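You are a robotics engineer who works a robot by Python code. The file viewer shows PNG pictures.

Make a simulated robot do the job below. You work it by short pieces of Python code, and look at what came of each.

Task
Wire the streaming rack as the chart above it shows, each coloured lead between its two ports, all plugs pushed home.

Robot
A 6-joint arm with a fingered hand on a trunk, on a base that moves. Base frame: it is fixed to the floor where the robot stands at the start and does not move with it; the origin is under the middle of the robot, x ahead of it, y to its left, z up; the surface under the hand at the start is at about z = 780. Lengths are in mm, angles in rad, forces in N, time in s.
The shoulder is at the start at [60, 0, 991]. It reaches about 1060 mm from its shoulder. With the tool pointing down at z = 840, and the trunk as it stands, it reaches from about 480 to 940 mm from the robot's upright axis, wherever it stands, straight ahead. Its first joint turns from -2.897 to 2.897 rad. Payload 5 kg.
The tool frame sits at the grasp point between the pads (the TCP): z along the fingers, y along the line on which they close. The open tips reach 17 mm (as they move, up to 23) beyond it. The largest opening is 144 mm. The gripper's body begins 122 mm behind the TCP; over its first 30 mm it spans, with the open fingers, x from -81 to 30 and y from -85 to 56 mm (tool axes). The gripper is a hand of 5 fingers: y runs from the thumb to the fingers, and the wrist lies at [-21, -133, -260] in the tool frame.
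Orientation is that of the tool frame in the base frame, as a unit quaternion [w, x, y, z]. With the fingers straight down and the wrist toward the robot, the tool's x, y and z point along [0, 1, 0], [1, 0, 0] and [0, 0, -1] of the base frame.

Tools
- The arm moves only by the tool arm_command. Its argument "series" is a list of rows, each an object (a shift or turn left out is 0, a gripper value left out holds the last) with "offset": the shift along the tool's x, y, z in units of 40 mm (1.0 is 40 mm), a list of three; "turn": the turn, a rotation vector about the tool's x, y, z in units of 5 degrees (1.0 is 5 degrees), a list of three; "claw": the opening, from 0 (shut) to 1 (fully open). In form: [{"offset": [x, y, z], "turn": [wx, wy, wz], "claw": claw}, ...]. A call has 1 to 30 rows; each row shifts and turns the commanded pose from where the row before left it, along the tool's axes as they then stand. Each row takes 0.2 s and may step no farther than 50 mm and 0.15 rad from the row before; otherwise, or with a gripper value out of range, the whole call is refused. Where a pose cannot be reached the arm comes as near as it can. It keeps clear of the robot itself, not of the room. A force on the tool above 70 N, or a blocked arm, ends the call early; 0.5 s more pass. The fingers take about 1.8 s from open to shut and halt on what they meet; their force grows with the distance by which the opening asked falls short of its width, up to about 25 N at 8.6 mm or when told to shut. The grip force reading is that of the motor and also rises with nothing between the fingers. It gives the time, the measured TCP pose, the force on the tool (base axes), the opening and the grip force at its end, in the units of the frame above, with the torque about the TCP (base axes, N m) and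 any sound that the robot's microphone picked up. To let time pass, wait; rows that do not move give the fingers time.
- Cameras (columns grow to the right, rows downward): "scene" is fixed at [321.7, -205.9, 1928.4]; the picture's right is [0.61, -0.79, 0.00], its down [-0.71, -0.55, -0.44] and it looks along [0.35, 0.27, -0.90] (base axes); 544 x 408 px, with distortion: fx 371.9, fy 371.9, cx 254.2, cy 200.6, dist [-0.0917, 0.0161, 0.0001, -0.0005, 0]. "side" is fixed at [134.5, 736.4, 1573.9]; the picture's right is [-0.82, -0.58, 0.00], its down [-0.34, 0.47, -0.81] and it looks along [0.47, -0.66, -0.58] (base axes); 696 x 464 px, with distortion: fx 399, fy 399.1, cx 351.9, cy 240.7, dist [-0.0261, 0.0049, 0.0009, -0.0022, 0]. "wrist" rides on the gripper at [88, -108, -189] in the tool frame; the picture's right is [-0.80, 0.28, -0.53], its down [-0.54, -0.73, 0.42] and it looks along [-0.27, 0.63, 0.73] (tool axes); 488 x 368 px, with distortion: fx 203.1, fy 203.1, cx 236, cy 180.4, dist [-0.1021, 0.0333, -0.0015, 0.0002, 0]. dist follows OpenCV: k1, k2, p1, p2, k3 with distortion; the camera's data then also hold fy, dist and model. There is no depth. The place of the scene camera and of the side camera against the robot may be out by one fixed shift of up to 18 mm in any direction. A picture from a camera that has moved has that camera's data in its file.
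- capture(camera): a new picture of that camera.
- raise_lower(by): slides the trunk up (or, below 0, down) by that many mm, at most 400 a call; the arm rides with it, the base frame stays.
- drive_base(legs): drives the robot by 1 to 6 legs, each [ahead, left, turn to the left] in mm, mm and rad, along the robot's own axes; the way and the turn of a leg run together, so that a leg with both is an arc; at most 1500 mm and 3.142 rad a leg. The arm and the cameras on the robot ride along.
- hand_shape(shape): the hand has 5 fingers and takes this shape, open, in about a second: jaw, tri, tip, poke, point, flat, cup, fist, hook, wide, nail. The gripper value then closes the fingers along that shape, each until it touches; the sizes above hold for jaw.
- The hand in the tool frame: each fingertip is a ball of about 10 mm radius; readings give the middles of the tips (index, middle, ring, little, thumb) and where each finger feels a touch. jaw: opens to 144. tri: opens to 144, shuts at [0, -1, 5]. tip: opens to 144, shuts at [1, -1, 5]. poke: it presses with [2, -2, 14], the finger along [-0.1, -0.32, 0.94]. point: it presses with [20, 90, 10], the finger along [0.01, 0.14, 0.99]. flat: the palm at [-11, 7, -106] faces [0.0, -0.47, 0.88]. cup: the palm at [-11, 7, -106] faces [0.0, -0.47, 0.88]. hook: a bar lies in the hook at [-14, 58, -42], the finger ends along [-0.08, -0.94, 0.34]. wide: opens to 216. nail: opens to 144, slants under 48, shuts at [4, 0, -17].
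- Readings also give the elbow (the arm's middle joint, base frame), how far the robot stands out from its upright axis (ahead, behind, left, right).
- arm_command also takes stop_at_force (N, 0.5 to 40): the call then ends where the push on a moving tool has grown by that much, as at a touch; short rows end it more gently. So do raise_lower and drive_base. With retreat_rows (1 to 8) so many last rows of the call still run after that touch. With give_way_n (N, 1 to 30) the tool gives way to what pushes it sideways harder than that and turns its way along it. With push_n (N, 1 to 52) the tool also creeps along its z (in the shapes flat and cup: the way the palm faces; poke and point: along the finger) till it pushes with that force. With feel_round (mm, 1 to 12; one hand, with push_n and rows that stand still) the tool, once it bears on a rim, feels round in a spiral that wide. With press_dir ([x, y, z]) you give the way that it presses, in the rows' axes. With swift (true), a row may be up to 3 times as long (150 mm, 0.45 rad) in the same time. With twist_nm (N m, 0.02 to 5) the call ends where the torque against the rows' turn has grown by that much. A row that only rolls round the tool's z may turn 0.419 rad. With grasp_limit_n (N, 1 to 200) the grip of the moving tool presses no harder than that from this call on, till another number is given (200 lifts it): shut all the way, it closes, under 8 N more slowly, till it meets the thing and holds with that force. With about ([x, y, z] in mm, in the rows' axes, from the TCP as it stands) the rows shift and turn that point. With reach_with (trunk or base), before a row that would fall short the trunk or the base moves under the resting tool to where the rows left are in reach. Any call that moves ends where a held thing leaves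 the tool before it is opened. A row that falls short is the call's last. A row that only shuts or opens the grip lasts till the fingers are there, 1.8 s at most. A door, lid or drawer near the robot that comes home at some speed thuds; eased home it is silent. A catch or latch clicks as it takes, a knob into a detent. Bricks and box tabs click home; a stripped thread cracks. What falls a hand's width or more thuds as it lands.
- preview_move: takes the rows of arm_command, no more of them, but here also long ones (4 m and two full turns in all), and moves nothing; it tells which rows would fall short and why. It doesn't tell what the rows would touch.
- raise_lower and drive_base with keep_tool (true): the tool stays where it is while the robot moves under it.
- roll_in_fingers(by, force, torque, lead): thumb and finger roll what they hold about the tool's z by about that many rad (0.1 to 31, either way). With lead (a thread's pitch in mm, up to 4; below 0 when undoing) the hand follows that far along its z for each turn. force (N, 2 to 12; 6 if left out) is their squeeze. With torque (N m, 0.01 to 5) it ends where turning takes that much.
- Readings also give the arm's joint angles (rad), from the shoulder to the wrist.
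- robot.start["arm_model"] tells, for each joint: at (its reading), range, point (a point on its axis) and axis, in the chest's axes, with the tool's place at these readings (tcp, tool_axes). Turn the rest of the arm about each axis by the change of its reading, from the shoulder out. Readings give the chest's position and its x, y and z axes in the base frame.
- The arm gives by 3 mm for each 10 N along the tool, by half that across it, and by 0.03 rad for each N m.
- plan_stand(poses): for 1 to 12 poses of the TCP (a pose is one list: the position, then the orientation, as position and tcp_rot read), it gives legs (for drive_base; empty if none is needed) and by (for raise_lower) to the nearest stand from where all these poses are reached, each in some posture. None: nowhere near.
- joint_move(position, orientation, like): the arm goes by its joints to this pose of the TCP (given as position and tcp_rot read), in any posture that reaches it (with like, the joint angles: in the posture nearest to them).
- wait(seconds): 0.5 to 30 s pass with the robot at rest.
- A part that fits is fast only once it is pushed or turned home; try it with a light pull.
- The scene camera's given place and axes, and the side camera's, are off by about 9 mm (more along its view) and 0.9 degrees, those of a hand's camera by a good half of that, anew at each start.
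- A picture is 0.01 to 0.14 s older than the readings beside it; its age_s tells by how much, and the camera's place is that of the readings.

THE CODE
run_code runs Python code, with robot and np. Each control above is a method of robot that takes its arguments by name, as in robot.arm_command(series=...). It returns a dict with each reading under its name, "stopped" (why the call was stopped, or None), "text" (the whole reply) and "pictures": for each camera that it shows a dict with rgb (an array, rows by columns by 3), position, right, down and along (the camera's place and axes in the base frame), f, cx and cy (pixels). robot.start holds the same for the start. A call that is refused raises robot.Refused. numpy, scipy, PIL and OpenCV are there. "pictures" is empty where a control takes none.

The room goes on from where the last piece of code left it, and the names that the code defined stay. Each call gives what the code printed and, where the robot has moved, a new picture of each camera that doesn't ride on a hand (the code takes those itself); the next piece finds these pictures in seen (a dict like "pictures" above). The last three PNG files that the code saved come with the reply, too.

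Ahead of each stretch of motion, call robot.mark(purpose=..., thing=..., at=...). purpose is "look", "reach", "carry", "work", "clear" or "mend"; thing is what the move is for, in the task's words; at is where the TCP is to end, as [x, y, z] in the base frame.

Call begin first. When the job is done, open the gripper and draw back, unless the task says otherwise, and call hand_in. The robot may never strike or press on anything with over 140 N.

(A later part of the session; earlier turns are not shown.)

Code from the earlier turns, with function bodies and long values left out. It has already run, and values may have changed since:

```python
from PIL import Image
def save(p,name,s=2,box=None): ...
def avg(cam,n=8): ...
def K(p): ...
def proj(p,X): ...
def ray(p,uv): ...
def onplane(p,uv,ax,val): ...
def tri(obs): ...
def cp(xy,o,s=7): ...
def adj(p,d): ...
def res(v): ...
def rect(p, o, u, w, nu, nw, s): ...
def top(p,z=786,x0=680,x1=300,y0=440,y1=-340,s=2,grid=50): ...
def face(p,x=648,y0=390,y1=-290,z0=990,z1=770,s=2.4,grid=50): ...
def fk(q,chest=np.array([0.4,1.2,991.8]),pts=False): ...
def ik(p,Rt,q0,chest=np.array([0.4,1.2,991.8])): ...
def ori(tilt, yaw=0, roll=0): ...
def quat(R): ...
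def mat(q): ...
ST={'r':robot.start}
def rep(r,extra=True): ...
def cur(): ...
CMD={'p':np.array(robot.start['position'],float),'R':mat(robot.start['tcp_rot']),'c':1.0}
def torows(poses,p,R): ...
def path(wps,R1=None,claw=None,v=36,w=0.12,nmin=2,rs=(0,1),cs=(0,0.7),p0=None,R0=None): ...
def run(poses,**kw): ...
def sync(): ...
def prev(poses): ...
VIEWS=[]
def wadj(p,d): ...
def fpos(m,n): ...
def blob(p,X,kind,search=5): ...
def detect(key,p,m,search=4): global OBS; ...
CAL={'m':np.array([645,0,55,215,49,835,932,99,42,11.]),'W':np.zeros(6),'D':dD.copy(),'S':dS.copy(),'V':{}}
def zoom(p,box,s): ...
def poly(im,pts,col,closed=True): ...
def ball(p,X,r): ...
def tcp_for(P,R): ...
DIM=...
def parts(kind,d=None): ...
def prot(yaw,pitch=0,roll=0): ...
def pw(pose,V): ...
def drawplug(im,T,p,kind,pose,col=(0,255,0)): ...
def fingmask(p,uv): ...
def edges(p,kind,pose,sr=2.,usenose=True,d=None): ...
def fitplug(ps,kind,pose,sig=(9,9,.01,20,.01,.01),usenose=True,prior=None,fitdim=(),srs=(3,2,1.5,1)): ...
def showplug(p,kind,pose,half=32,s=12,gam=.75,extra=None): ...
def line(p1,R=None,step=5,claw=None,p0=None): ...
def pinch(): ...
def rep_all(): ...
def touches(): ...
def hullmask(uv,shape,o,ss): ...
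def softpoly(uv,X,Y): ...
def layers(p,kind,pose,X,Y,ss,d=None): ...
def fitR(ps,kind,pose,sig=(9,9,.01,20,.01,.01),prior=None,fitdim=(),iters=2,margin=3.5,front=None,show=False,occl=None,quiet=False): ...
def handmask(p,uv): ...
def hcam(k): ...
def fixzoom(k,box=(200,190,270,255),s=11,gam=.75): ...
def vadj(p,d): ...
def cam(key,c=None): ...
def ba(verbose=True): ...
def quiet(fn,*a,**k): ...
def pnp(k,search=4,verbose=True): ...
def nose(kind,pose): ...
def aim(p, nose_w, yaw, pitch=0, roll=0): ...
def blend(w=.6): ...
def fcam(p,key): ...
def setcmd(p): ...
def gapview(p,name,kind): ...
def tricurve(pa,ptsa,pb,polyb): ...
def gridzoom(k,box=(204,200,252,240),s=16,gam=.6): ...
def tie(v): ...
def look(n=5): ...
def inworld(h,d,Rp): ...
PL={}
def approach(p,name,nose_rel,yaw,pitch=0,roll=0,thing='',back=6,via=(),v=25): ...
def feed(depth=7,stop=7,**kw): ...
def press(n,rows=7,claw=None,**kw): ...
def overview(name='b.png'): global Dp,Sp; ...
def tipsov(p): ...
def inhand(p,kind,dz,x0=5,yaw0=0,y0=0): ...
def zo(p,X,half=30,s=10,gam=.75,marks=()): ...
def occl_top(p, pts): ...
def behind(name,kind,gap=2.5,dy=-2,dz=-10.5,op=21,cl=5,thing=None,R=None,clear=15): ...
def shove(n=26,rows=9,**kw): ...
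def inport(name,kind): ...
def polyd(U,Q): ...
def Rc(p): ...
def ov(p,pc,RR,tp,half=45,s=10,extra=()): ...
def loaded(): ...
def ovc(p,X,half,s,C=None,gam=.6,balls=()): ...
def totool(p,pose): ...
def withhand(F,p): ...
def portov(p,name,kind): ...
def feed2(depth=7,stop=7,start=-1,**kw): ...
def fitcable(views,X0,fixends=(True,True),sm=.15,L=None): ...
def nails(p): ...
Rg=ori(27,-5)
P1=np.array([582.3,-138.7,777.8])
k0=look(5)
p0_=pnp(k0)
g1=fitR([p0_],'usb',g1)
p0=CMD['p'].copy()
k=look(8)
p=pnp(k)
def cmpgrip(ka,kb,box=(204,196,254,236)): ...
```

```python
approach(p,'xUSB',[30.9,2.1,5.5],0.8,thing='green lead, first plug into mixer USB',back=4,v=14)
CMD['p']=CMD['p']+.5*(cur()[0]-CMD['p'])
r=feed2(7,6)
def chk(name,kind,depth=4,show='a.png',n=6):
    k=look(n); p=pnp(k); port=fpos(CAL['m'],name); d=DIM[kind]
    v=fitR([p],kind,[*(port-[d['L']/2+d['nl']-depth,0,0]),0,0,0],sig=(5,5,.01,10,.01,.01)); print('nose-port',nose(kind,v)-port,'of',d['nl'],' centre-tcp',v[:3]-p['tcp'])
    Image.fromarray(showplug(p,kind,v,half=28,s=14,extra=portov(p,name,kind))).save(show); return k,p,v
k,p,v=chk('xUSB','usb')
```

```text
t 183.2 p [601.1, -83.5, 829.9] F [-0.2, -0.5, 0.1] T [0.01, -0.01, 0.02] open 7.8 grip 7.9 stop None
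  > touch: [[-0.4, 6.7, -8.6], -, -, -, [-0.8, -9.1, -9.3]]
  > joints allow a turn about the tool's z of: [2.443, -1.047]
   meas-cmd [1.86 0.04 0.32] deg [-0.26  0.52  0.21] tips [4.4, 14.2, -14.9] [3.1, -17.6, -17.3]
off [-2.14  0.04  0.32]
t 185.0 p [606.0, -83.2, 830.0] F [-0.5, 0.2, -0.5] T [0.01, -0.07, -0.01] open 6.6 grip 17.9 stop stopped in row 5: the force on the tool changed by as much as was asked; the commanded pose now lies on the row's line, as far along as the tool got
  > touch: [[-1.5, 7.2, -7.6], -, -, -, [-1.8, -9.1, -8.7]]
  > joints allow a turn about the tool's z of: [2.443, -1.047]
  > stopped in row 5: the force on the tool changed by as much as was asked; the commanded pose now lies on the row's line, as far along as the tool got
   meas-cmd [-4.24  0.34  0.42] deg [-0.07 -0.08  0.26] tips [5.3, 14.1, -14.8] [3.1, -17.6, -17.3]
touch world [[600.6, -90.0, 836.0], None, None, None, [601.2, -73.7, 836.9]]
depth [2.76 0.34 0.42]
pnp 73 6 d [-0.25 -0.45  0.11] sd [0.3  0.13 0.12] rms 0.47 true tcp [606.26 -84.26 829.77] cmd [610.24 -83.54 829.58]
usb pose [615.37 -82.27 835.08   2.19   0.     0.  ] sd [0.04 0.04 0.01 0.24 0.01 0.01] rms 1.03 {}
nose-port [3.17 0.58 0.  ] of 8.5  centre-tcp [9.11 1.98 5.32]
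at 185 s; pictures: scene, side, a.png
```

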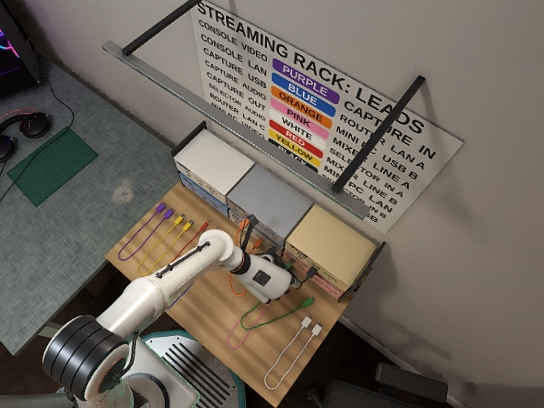

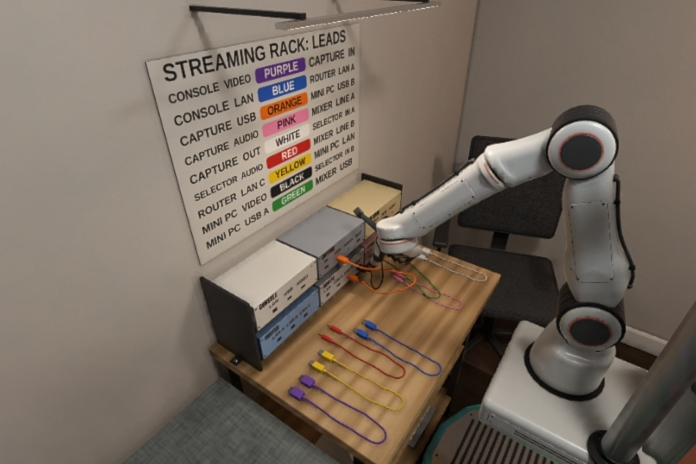

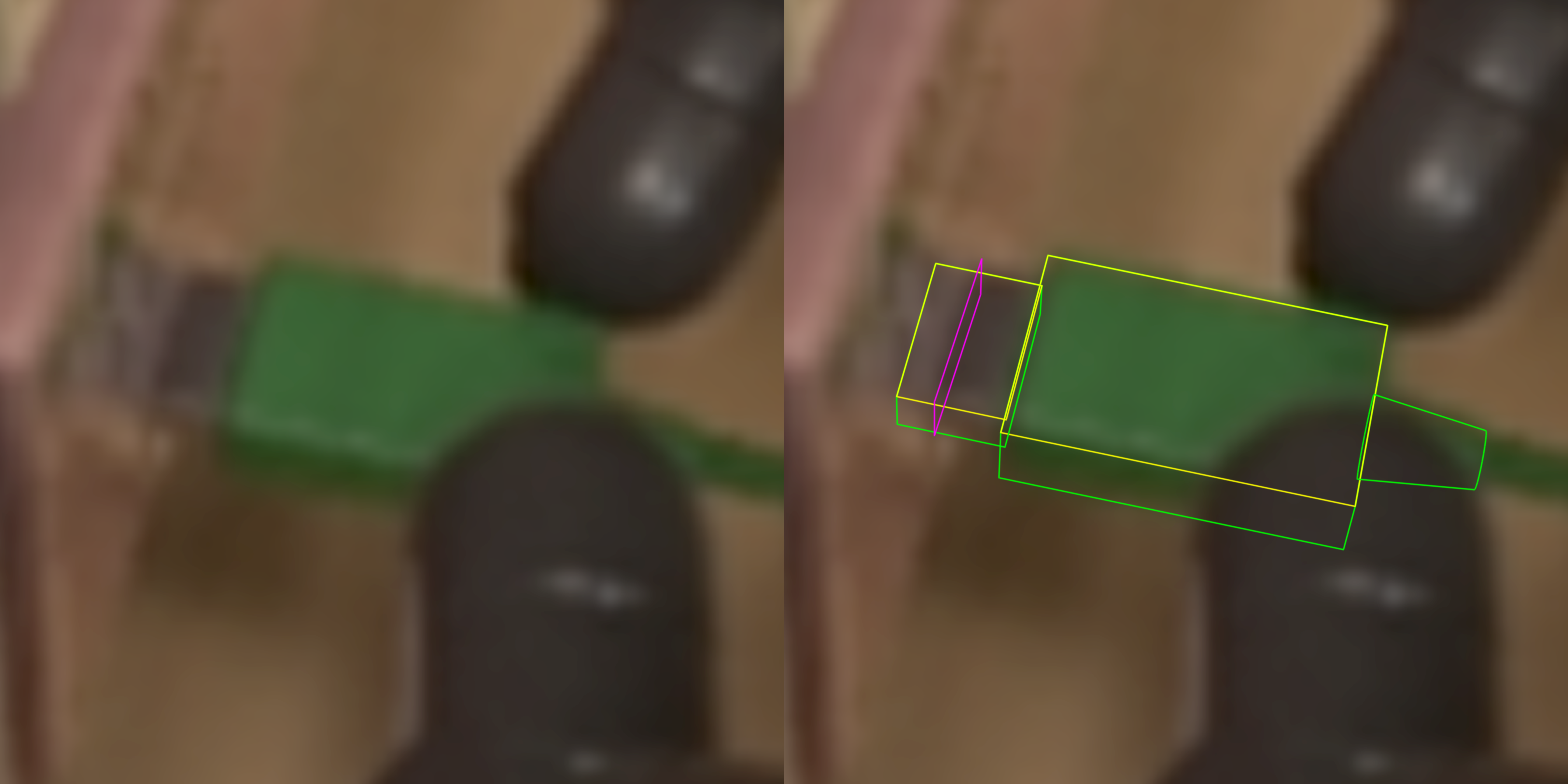

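```python
r=press(17,8,0.,grasp_limit_n=20)
k,p,v=chk('xUSB','usb',7)
```

```text
t 186.9 p [618.4, -84.7, 829.0] F [-9.1, 0.6, 0.5] T [-0.04, -0.16, 0.02] open 5.9 grip 20.2 stop None
  > mean force: [-7.62, -0.2, -0.1]
  > touch: [[-1.5, 6.4, -5.9], -, -, -, [-1.9, -9.3, -6.8]]
  > joints allow a turn about the tool's z of: [2.269, -1.047]
   meas-cmd [12.4 -1.5 -1. ] deg [-0.16  0.12 -0.28] tips [3.7, 13.8, -14.9] [-0.4, -15.6, -17.1]
touch world [[613.8, -90.7, 833.6], None, None, None, [614.4, -75.0, 834.2]]
depth [15.16 -1.16 -0.58]
pnp: too few 1
usb pose [617.72 -79.49 835.08  -0.3    0.     0.  ] sd [0.04 0.04 0.01 0.2  0.01 0.01] rms 1.19 {}
nose-port [ 5.54  2.4  -0.  ] of 8.5  centre-tcp [-0.65  3.59  6.38]
at 187 s; pictures: scene, side, a.png
```

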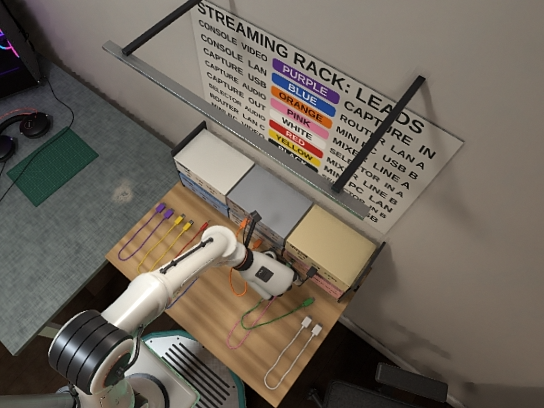

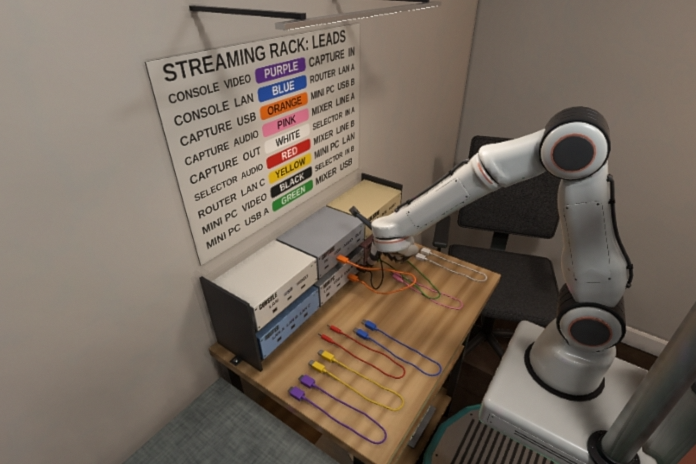

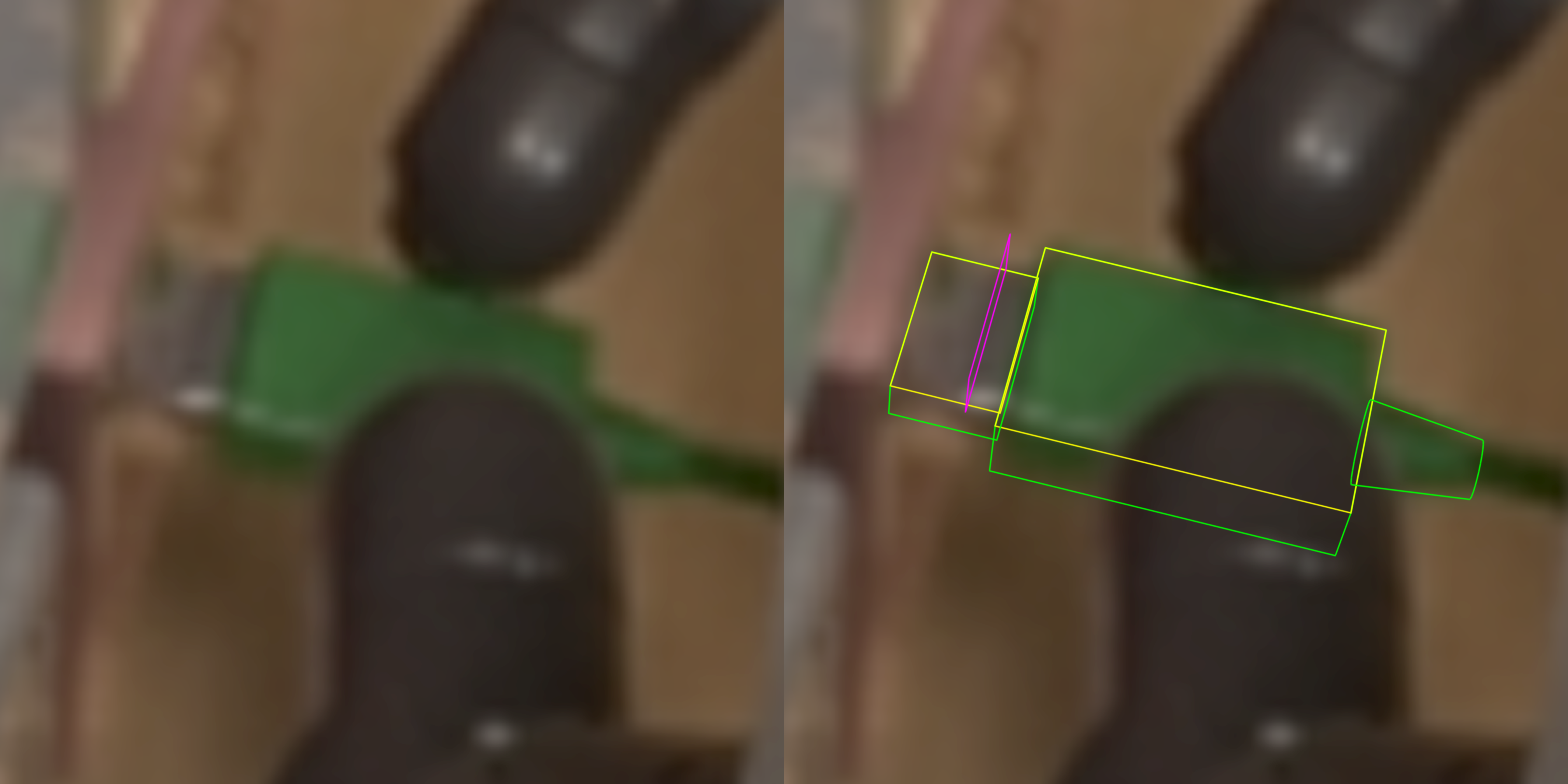

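```python
port=fpos(CAL['m'],'xUSB'); loaded(); p0=CMD['p'].copy(); Rr=ori(24,0)
robot.mark(purpose='work',thing='green lead, pushing its plug home in mixer USB',at=[602.,float(port[1]-1),823.])
P=np.array([594,port[1]-1,823.])
r=run([(p0-[2,0,0],CMD['R'],19/140)]*2+path([P],Rr,v=12,p0=p0-[2,0,0]))
def tiltfit(p,name,kind,depth=5.5,show='a.png',pitch=0):
    # plug pivots in the port mouth: free depth, yaw, pitch
    port=fpos(CAL['m'],name); d=DIM[kind]; best=[]
    for pt in np.arange(-6,22,3.):
        R_=prot(0,pt); c=port-R_[:,0]*(d['L']/2+d['nl']-depth)
        v=fitR([p],kind,[*c,0,pt,0],sig=(5,5,.01,10,.01,.01),quiet=True,iters=1); ax=prot(*v[3:6])[:,0]; t=(port[0]-v[0])/ax[0]; X=v[:3]+t*ax
        print('pitch',pt,'yaw %.1f'%v[3],'mouth dy %.1f'%(X[1]-port[1]),'depth %.1f'%(d['L']/2+d['nl']-t),'rear',pw(v,np.array([[-d['L']/2,0,0]]))[0])
k,p,v=chk('xUSB','usb',5.5)
```

```text
t 188.4 p [593.9, -80.7, 823.9] F [-0.1, 0.3, 0.0] T [0.01, 0.01, 0.01] open 21.1 grip 0.1 stop None
  > joints allow a turn about the tool's z of: [2.443, -1.047]
   meas-cmd [-0.1   2.31  0.9 ] deg [ 0.09 -0.01  0.14] tips [4.1, 21.4, -14.5] [2.8, -22.1, -17.4]
pnp 75 8 d [-0.33 -1.01  0.07] sd [0.15 0.12 0.09] rms 0.21 true tcp [594.   -81.64 823.2 ] cmd [594.   -83.01 823.  ]
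usb pose [617.64 -81.55 835.08   1.37   0.     0.  ] sd [0.03 0.03 0.01 0.14 0.01 0.01] rms 1.44 {}
nose-port [5.46 0.99 0.  ] of 8.5  centre-tcp [23.64  0.09 11.88]
at 188 s; pictures: scene, side, a.png
```

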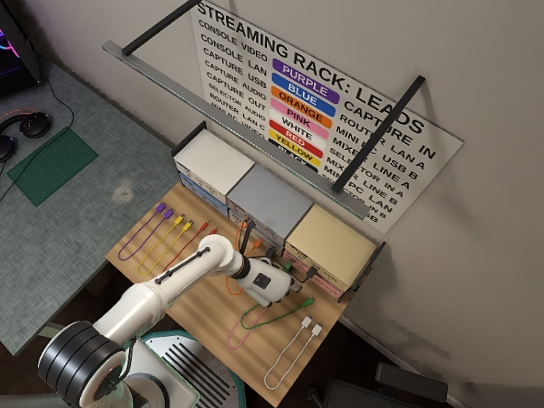

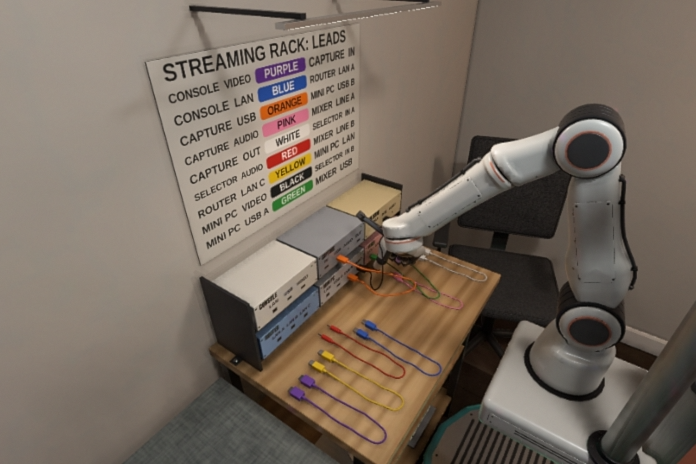

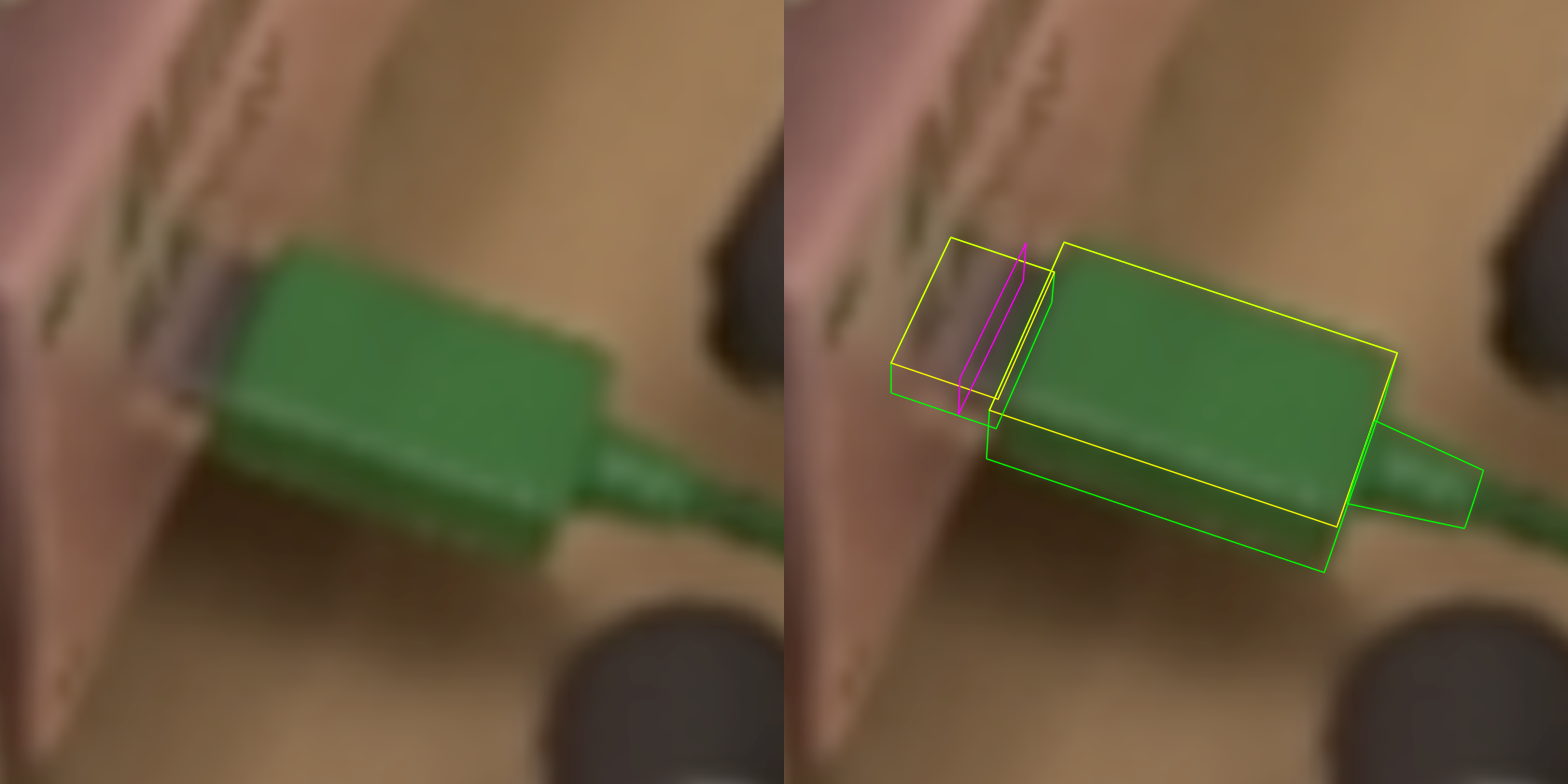

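```python
setcmd(p); P=np.array([596,port[1]-1.3,823.])
r=run([(P,Rr,12/140),(P,Rr,4.5/140)]); 
r=shove(21,8)
k,p,v=chk('xUSB','usb',8)
```

```text
t 189.8 p [597.1, -83.7, 822.5] F [0.2, 0.4, -0.3] T [-0.01, -0.02, -0.02] open 3.9 grip 0.0 stop None
  > joints allow a turn about the tool's z of: [2.443, -1.047]
   meas-cmd [ 1.1  -0.39 -0.5 ] deg [ 0.   -0.01  0.  ] tips [4.9, 11.9, -16.4] [3.0, -13.3, -18.7]
t 191.9 p [602.3, -82.8, 822.5] F [-25.4, 3.3, -0.7] T [-0.08, -0.29, 0.21] open 6.5 grip 5.2 stop None
  > mean force: [-15.32, 2.05, -0.31]
  > touch: [-, -, -, -, [8.0, -7.9, -7.0]]
  > joints allow a turn about the tool's z of: [2.443, -1.047]
  > heard: snap
   meas-cmd [ 6.3   0.51 -0.5 ] deg [-0.2   0.23 -0.16] tips [5.4, 13.3, -16.1] [0.5, -14.1, -18.6]
touch world [None, None, None, None, [606.8, -74.9, 832.1]]
pnp: too few 2
usb pose [621.39 -80.47 835.08  -4.04  -0.     0.  ] sd [0.04 0.03 0.01 0.17 0.01 0.01] rms 1.33 {}
nose-port [ 9.16 -0.01  0.  ] of 8.5  centre-tcp [17.63  3.53 12.92]
at 192 s; pictures: scene, side, a.png
```

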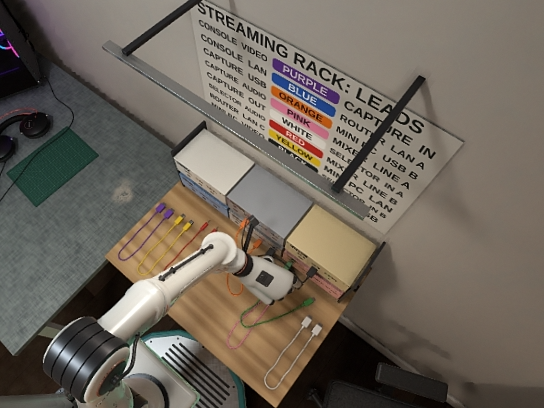

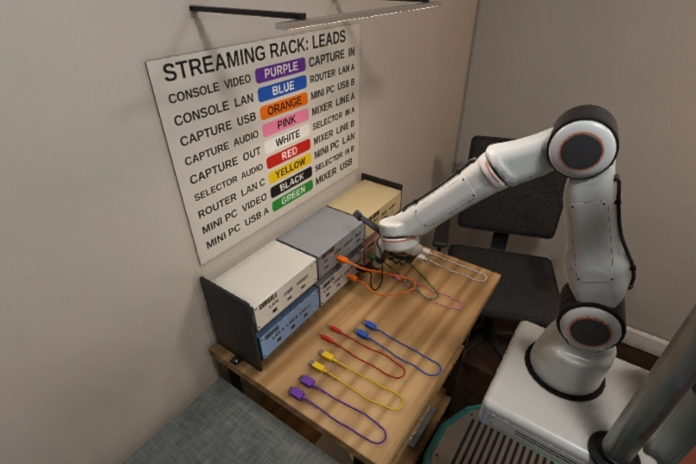

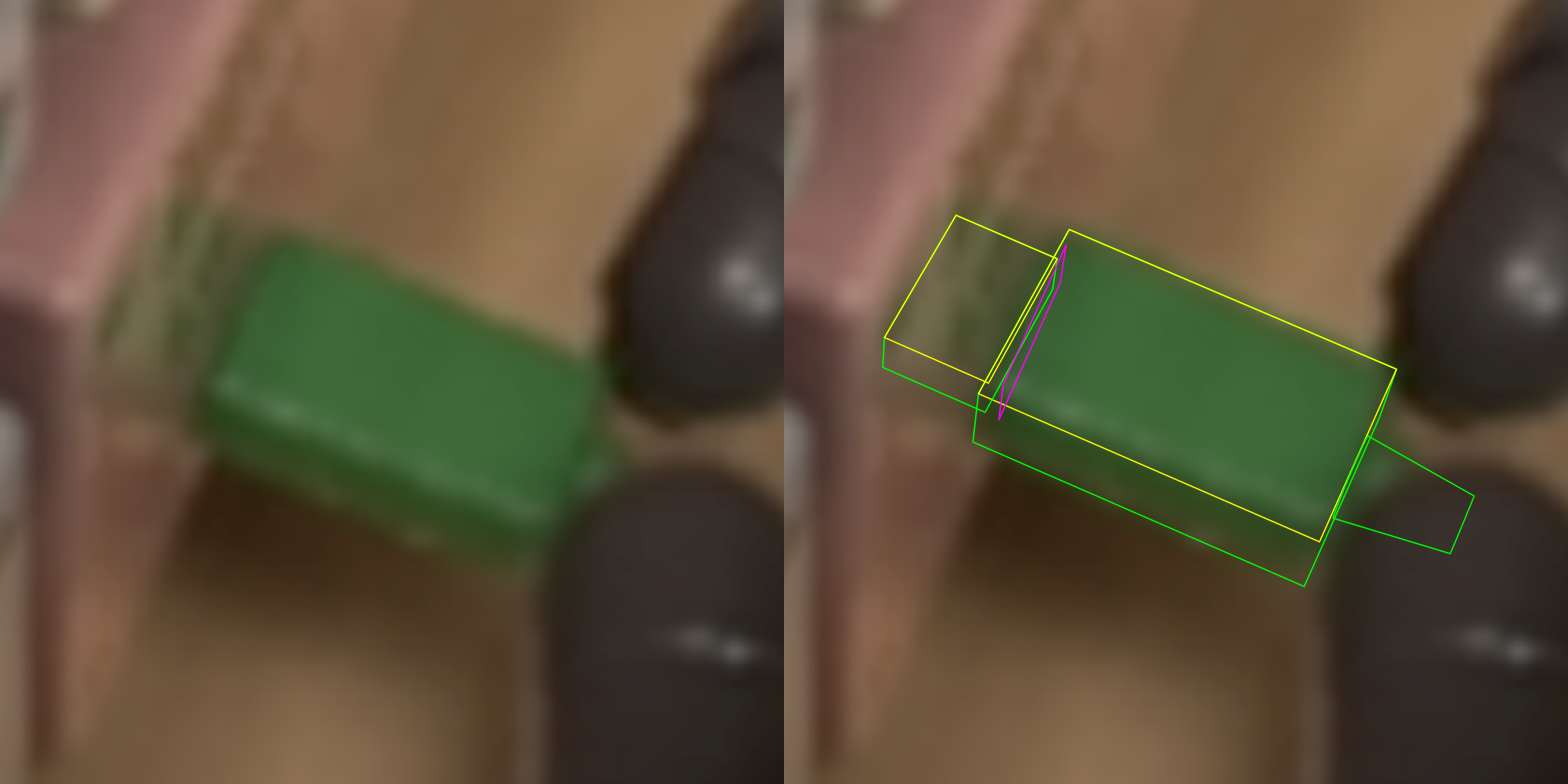

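```python
Sp=fcam(avg('scene',8),'S'); g2=fitR([Sp],'usb',[578,-186,784.2,-10,0,0],sig=(9,9,.01,25,.01,.01))
Image.fromarray(top(Sp,z=786,x0=660,x1=320,y0=120,y1=-290,s=3,grid=20)).save('b.png')
```

```text
usb pose [ 578.19 -188.14  784.2   -13.63   -0.     -0.  ] sd [0.21 0.1  0.01 0.36 0.01 0.01] rms 1.26 {}
at 192 s; pictures: b.png
```

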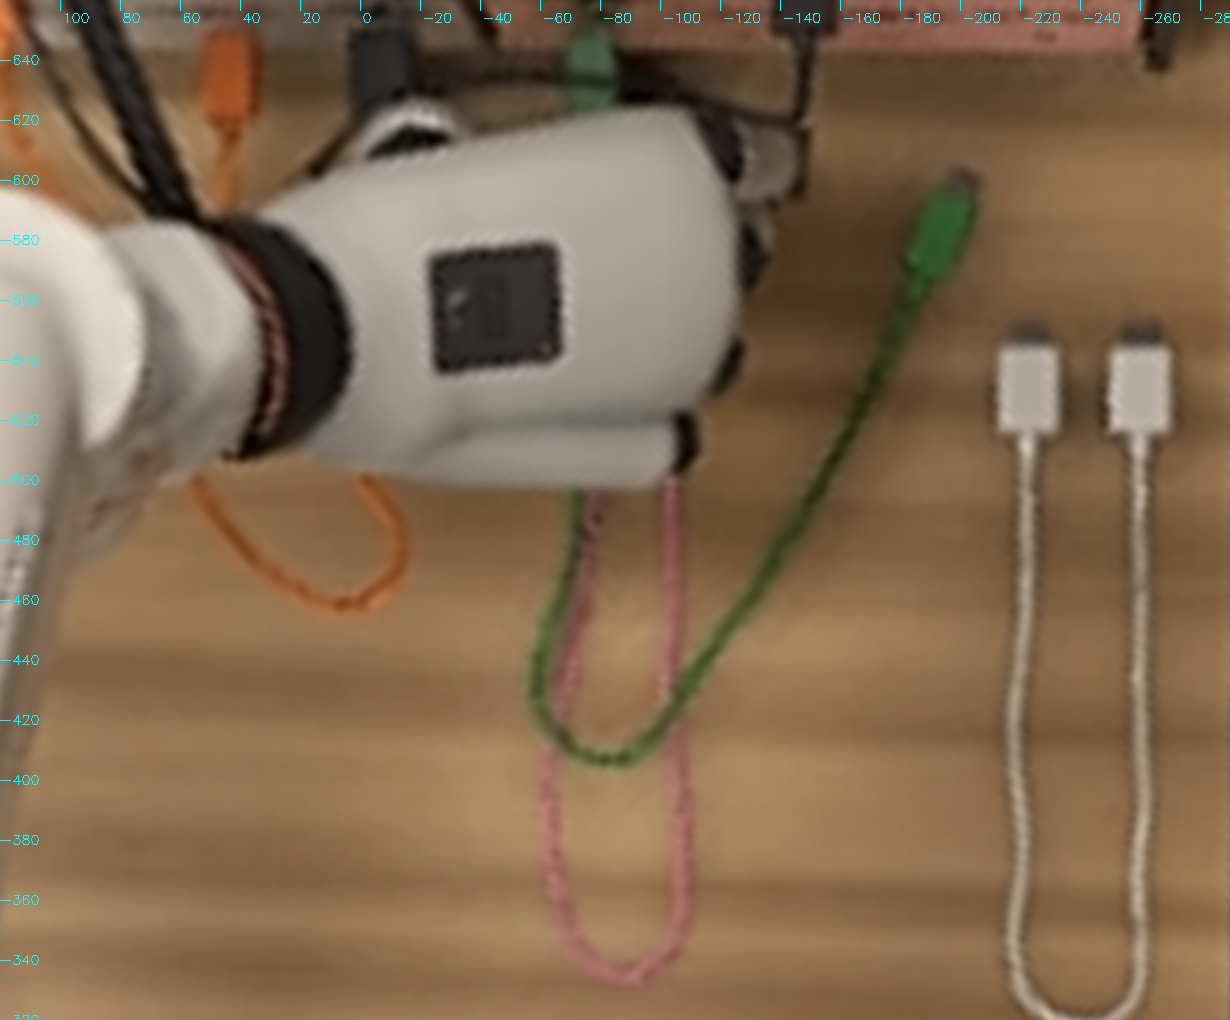

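```python
loaded(); p0=CMD['p'].copy(); R0=CMD['R'].copy(); Rg=ori(28,-9)
robot.mark(purpose='clear',thing='green lead, first plug',at=[582.,-90.,842.])
ps=[(p0-[9,0,0],R0,None),(p0-[17,0,0],R0,20/140)]
robot.mark(purpose='reach',thing='green lead, second plug',at=[577.,-189.,792.])
ps+=path([p0+[-25,-3,14],[578,-125,845],[576,-172,822],[577,-188,793]],Rg,claw=27/140,v=22,p0=p0-[17,0,0])
r=run(ps,grasp_limit_n=12)
k=look(6); p=pnp(k); g2=fitR([p],'usb',[584,-192,784.2,-22,0,0])
im=top(p,z=788,x0=630,x1=510,y0=-120,y1=-290,s=7,grid=10); im=(255*(im/255.)**.7).astype(np.uint8); Image.fromarray(im).save('a.png')
Image.fromarray(gapview(p,'xUSB','usb')).save('b.png')
```

```text
t 194.5 p [581.8, -188.0, 793.5] F [1.2, 0.0, -0.4] T [-0.01, 0.02, 0.0] open 26.6 grip 0.1 stop None
  > joints allow a turn about the tool's z of: [2.967, -0.698]
   meas-cmd [4.8 0.  0.5] deg [ 0.18 -0.11  0.18] tips [3.0, 24.5, -16.2] [3.2, -24.1, -18.2]
pnp 77 5 d [-1.65 -0.44  0.32] sd [0.12 0.12 0.13] rms 0.16 true tcp [ 580.43 -188.41  792.77] cmd [ 577. -188.  793.]
usb pose [ 581.82 -193.03  784.2   -24.2     0.     -0.  ] sd [0.04 0.04 0.01 0.2  0.01 0.01] rms 0.65 {}
at 195 s; pictures: scene, side, a.png, b.png
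```

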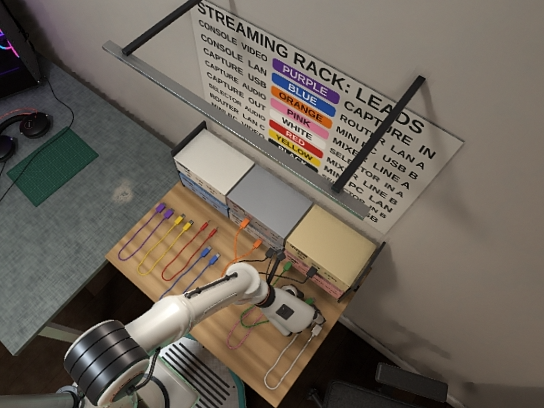

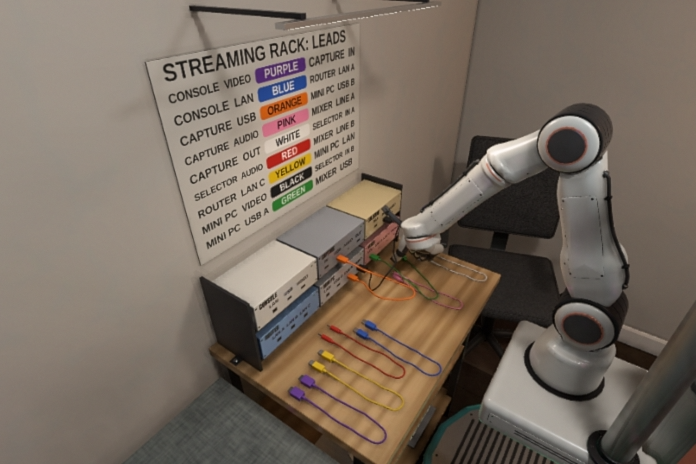

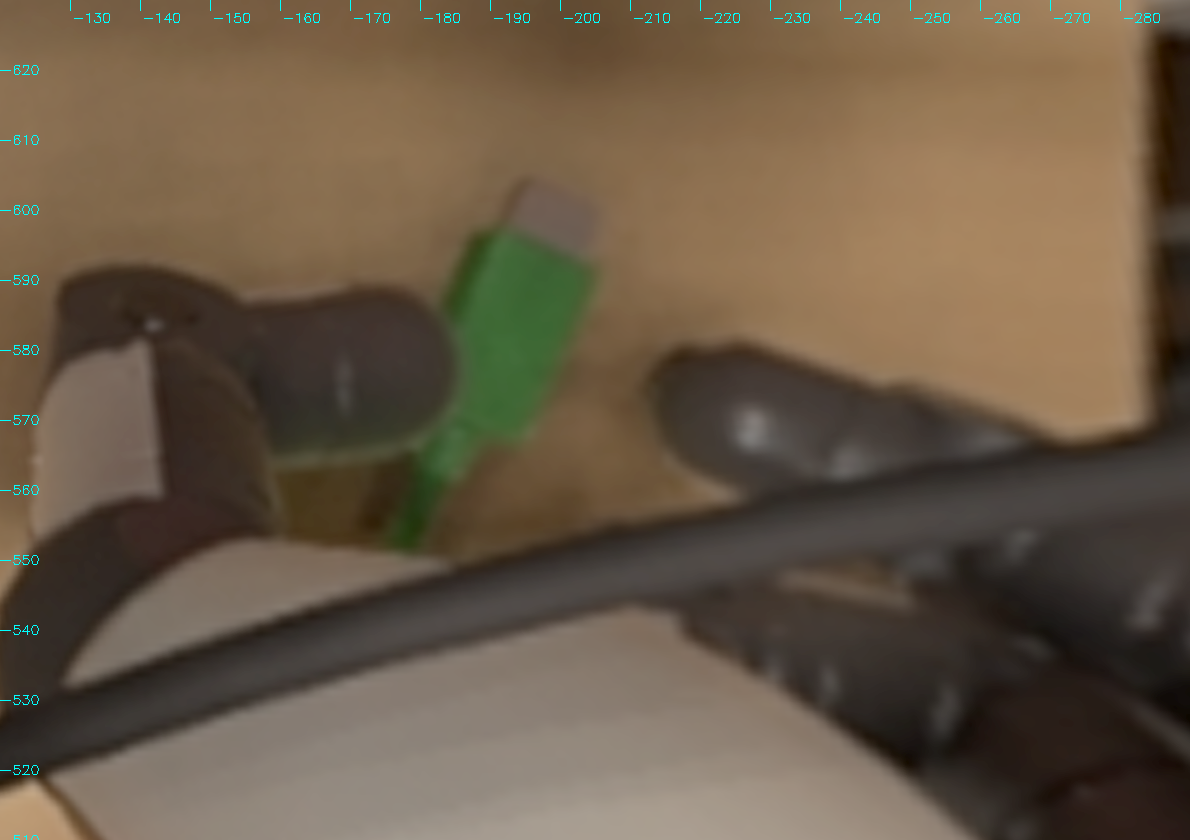

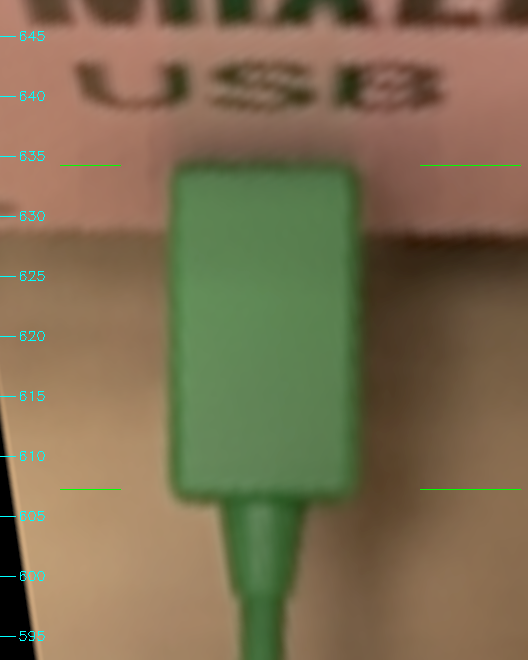

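```python
def loaded():
    sync(); F=np.array(ST['r']['contact_force'],float); CMD['p']=CMD['p']-F*np.array([.33,.3,.2])
def grab(p,pose,R,back=5.5,z=777.3,stop=5,lim=12,claw=None,rows=4,kind='usb'):
    setcmd(p); ax=prot(pose[3])[:,0]; P=np.r_[(np.array(pose[:3])-back*ax)[:2],z]+R@np.array([0,1.2,0])
    robot.mark(purpose='reach',thing=PL['thing'],at=[float(x) for x in P])
    hi=P+[0,0,8]
    r=run(line(hi,R,step=5,claw=claw)+line(P,R,step=2.7,p0=hi),stop_at_force=stop); touches()
    if r['stopped']: 
        sync(); print('stopped at',CMD['p'])
        if CMD['p'][2]>z+2.2: return None
    r=run([(CMD['p'],R,0.)]*rows,grasp_limit_n=lim); touches()
    k=look(5); q=pnp(k); v=fitR([q],kind,[*(q['tcp'][:2]+back*ax[:2]),pose[2],np.degrees(np.arctan2(R[1,0],R[0,0])),0,0]); print('centre-tcp',v[:3]-q['tcp'])
    Image.fromarray(showplug(q,kind,v,half=32,s=12)).save('a.png'); return k,q,v
PL['thing']='green lead, second plug'; Rg=ori(28,-12)
G=grab(p,g2,Rg)
```

```text
t 195.8 p [578.5, -189.9, 777.4] F [-0.2, 0.6, 0.1] T [-0.02, -0.02, -0.03] open 26.6 grip 0.2 stop None
  > joints allow a turn about the tool's z of: [2.793, -0.873]
   meas-cmd [1.94 2.05 0.1 ] deg [ 0.24 -0.07  0.11] tips [3.0, 24.5, -16.2] [3.2, -24.1, -18.2]
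t 197.9 p [578.7, -189.8, 777.9] F [-0.6, 1.5, 2.7] T [0.01, -0.02, -0.01] open 10.2 grip 12.3 stop None
  > mean force: [-0.27, 0.12, 0.98]
  > touch: [[1.4, 6.6, -9.4], -, -, -, [-1.5, -10.7, -7.9]]
  > joints allow a turn about the tool's z of: [2.793, -0.873]
   meas-cmd [2.14 2.15 0.6 ] deg [0.25 0.04 0.11] tips [5.3, 13.9, -15.5] [2.9, -17.3, -18.4]
touch world [[574.2, -195.6, 786.8], None, None, None, [576.0, -178.3, 784.2]]
pnp: too few 2
usb pose [ 584.53 -192.4   784.2   -17.97   -0.     -0.  ] sd [0.04 0.04 0.01 0.26 0.01 0.01] rms 0.62 {}
centre-tcp [ 6.39 -1.3   5.91]
at 198 s; pictures: scene, side, a.png
```

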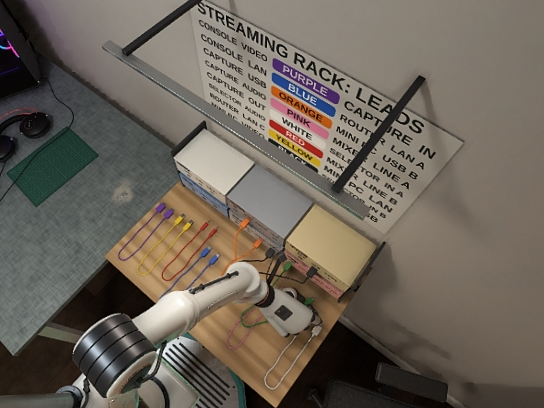

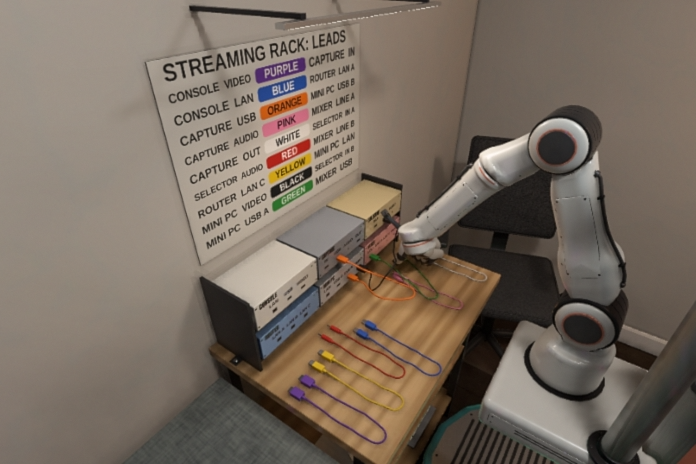

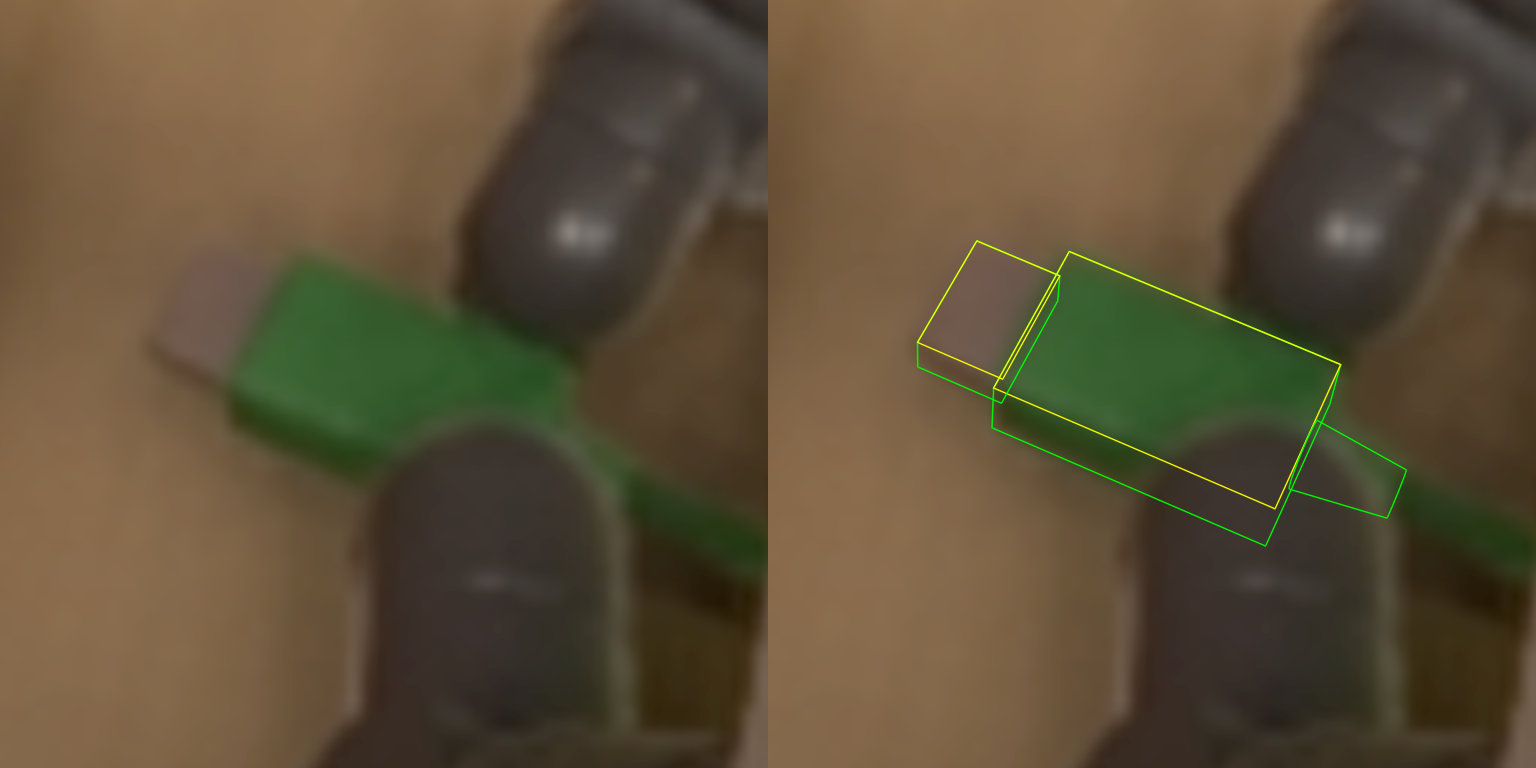

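```python
k0=G[0]; blend(.5); p0=CMD['p'].copy()
def ikpath(ps):
    q=np.array(ST['r']['joint angles']); bad=0
    for P,R,c in ps:
        q,e=ik(P,R,q); bad=max(bad,e)
        if e>1: print(P,e,q)
    print('max err',bad)
ps=[(p0+[0,0,3],Rg,0.),(p0+[-3,0,10],Rg,0.)]+path([p0+[-45,6,35],[485,-160,870],[476,-95,910],[478,20,915],[492,110,890],[530,125,845],[568,92,830],[578,80,829]],ori(28,6),v=34,p0=p0+[-3,0,10])
print(len(ps)); ikpath(ps); prev(ps)
```

```text
23
max err 1.7791244659423123e-12
every row is in reach
fingertips at the last pose, as now bent (base frame): [[577.0, 66.0, 844.0], [530.0, 80.0, 893.0], [505.0, 81.0, 891.0], [486.0, 80.0, 890.0], [571.0, 98.0, 845.0]]
at 198 s; pictures: scene, side
```

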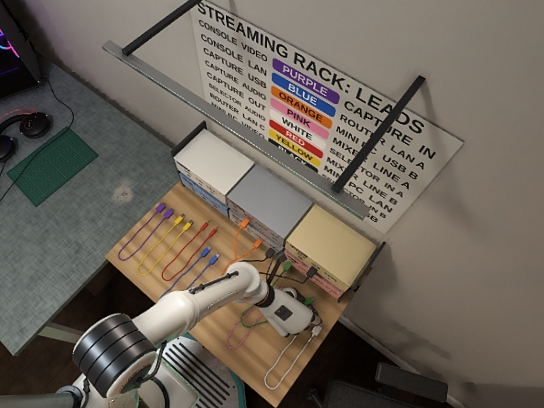

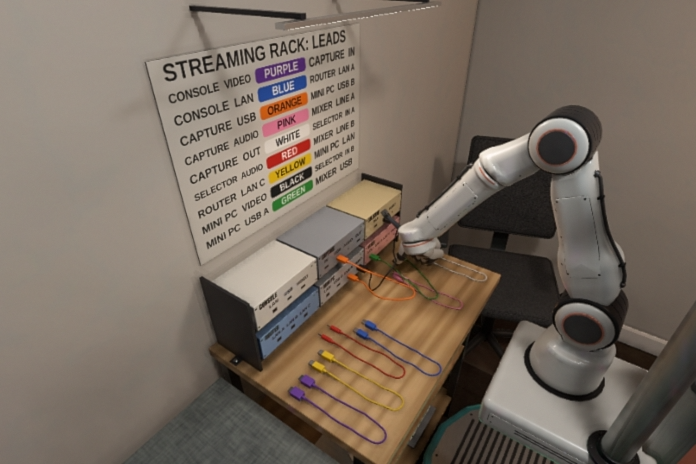

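```python
robot.mark(purpose='carry',thing='green lead, second plug to mini PC USB A',at=[578.,80.,829.])
ps=[(p0+[0,0,3],Rg,0.),(p0+[-3,0,10],Rg,0.)]+path([p0+[-45,6,35],[485,-160,870],[476,-95,910],[478,20,915],[488,100,897]],ori(28,6),v=32,p0=p0+[-3,0,10])
r=run(ps,grasp_limit_n=18); touches()
k=look(6); cmpgrip(k0,k)
Sp=fcam(avg('scene',6),'S'); Dp=fcam(avg('side',6),'D'); save(Dp,'a.png',6,(300,195,500,355)); save(Sp,'b.png',6,(150,195,350,355))
```

```text
t 202.0 p [487.7, 101.9, 896.0] F [0.5, -0.4, -0.6] T [-0.02, 0.02, 0.01] open 7.2 grip 17.8 stop None
  > touch: [[0.2, 7.0, -8.5], -, -, -, [-1.0, -8.9, -7.1]]
  > joints allow a turn about the tool's z of: [1.92, -0.524]
   meas-cmd [-0.3  1.9 -1. ] deg [-0.19  0.06 -0.49] tips [3.8, 13.5, -15.5] [3.8, -17.1, -16.8]
touch world [[484.6, 94.6, 903.6], None, None, None, [482.7, 110.4, 901.8]]
at 202 s; pictures: scene, side, c.png, a.png, b.png
```

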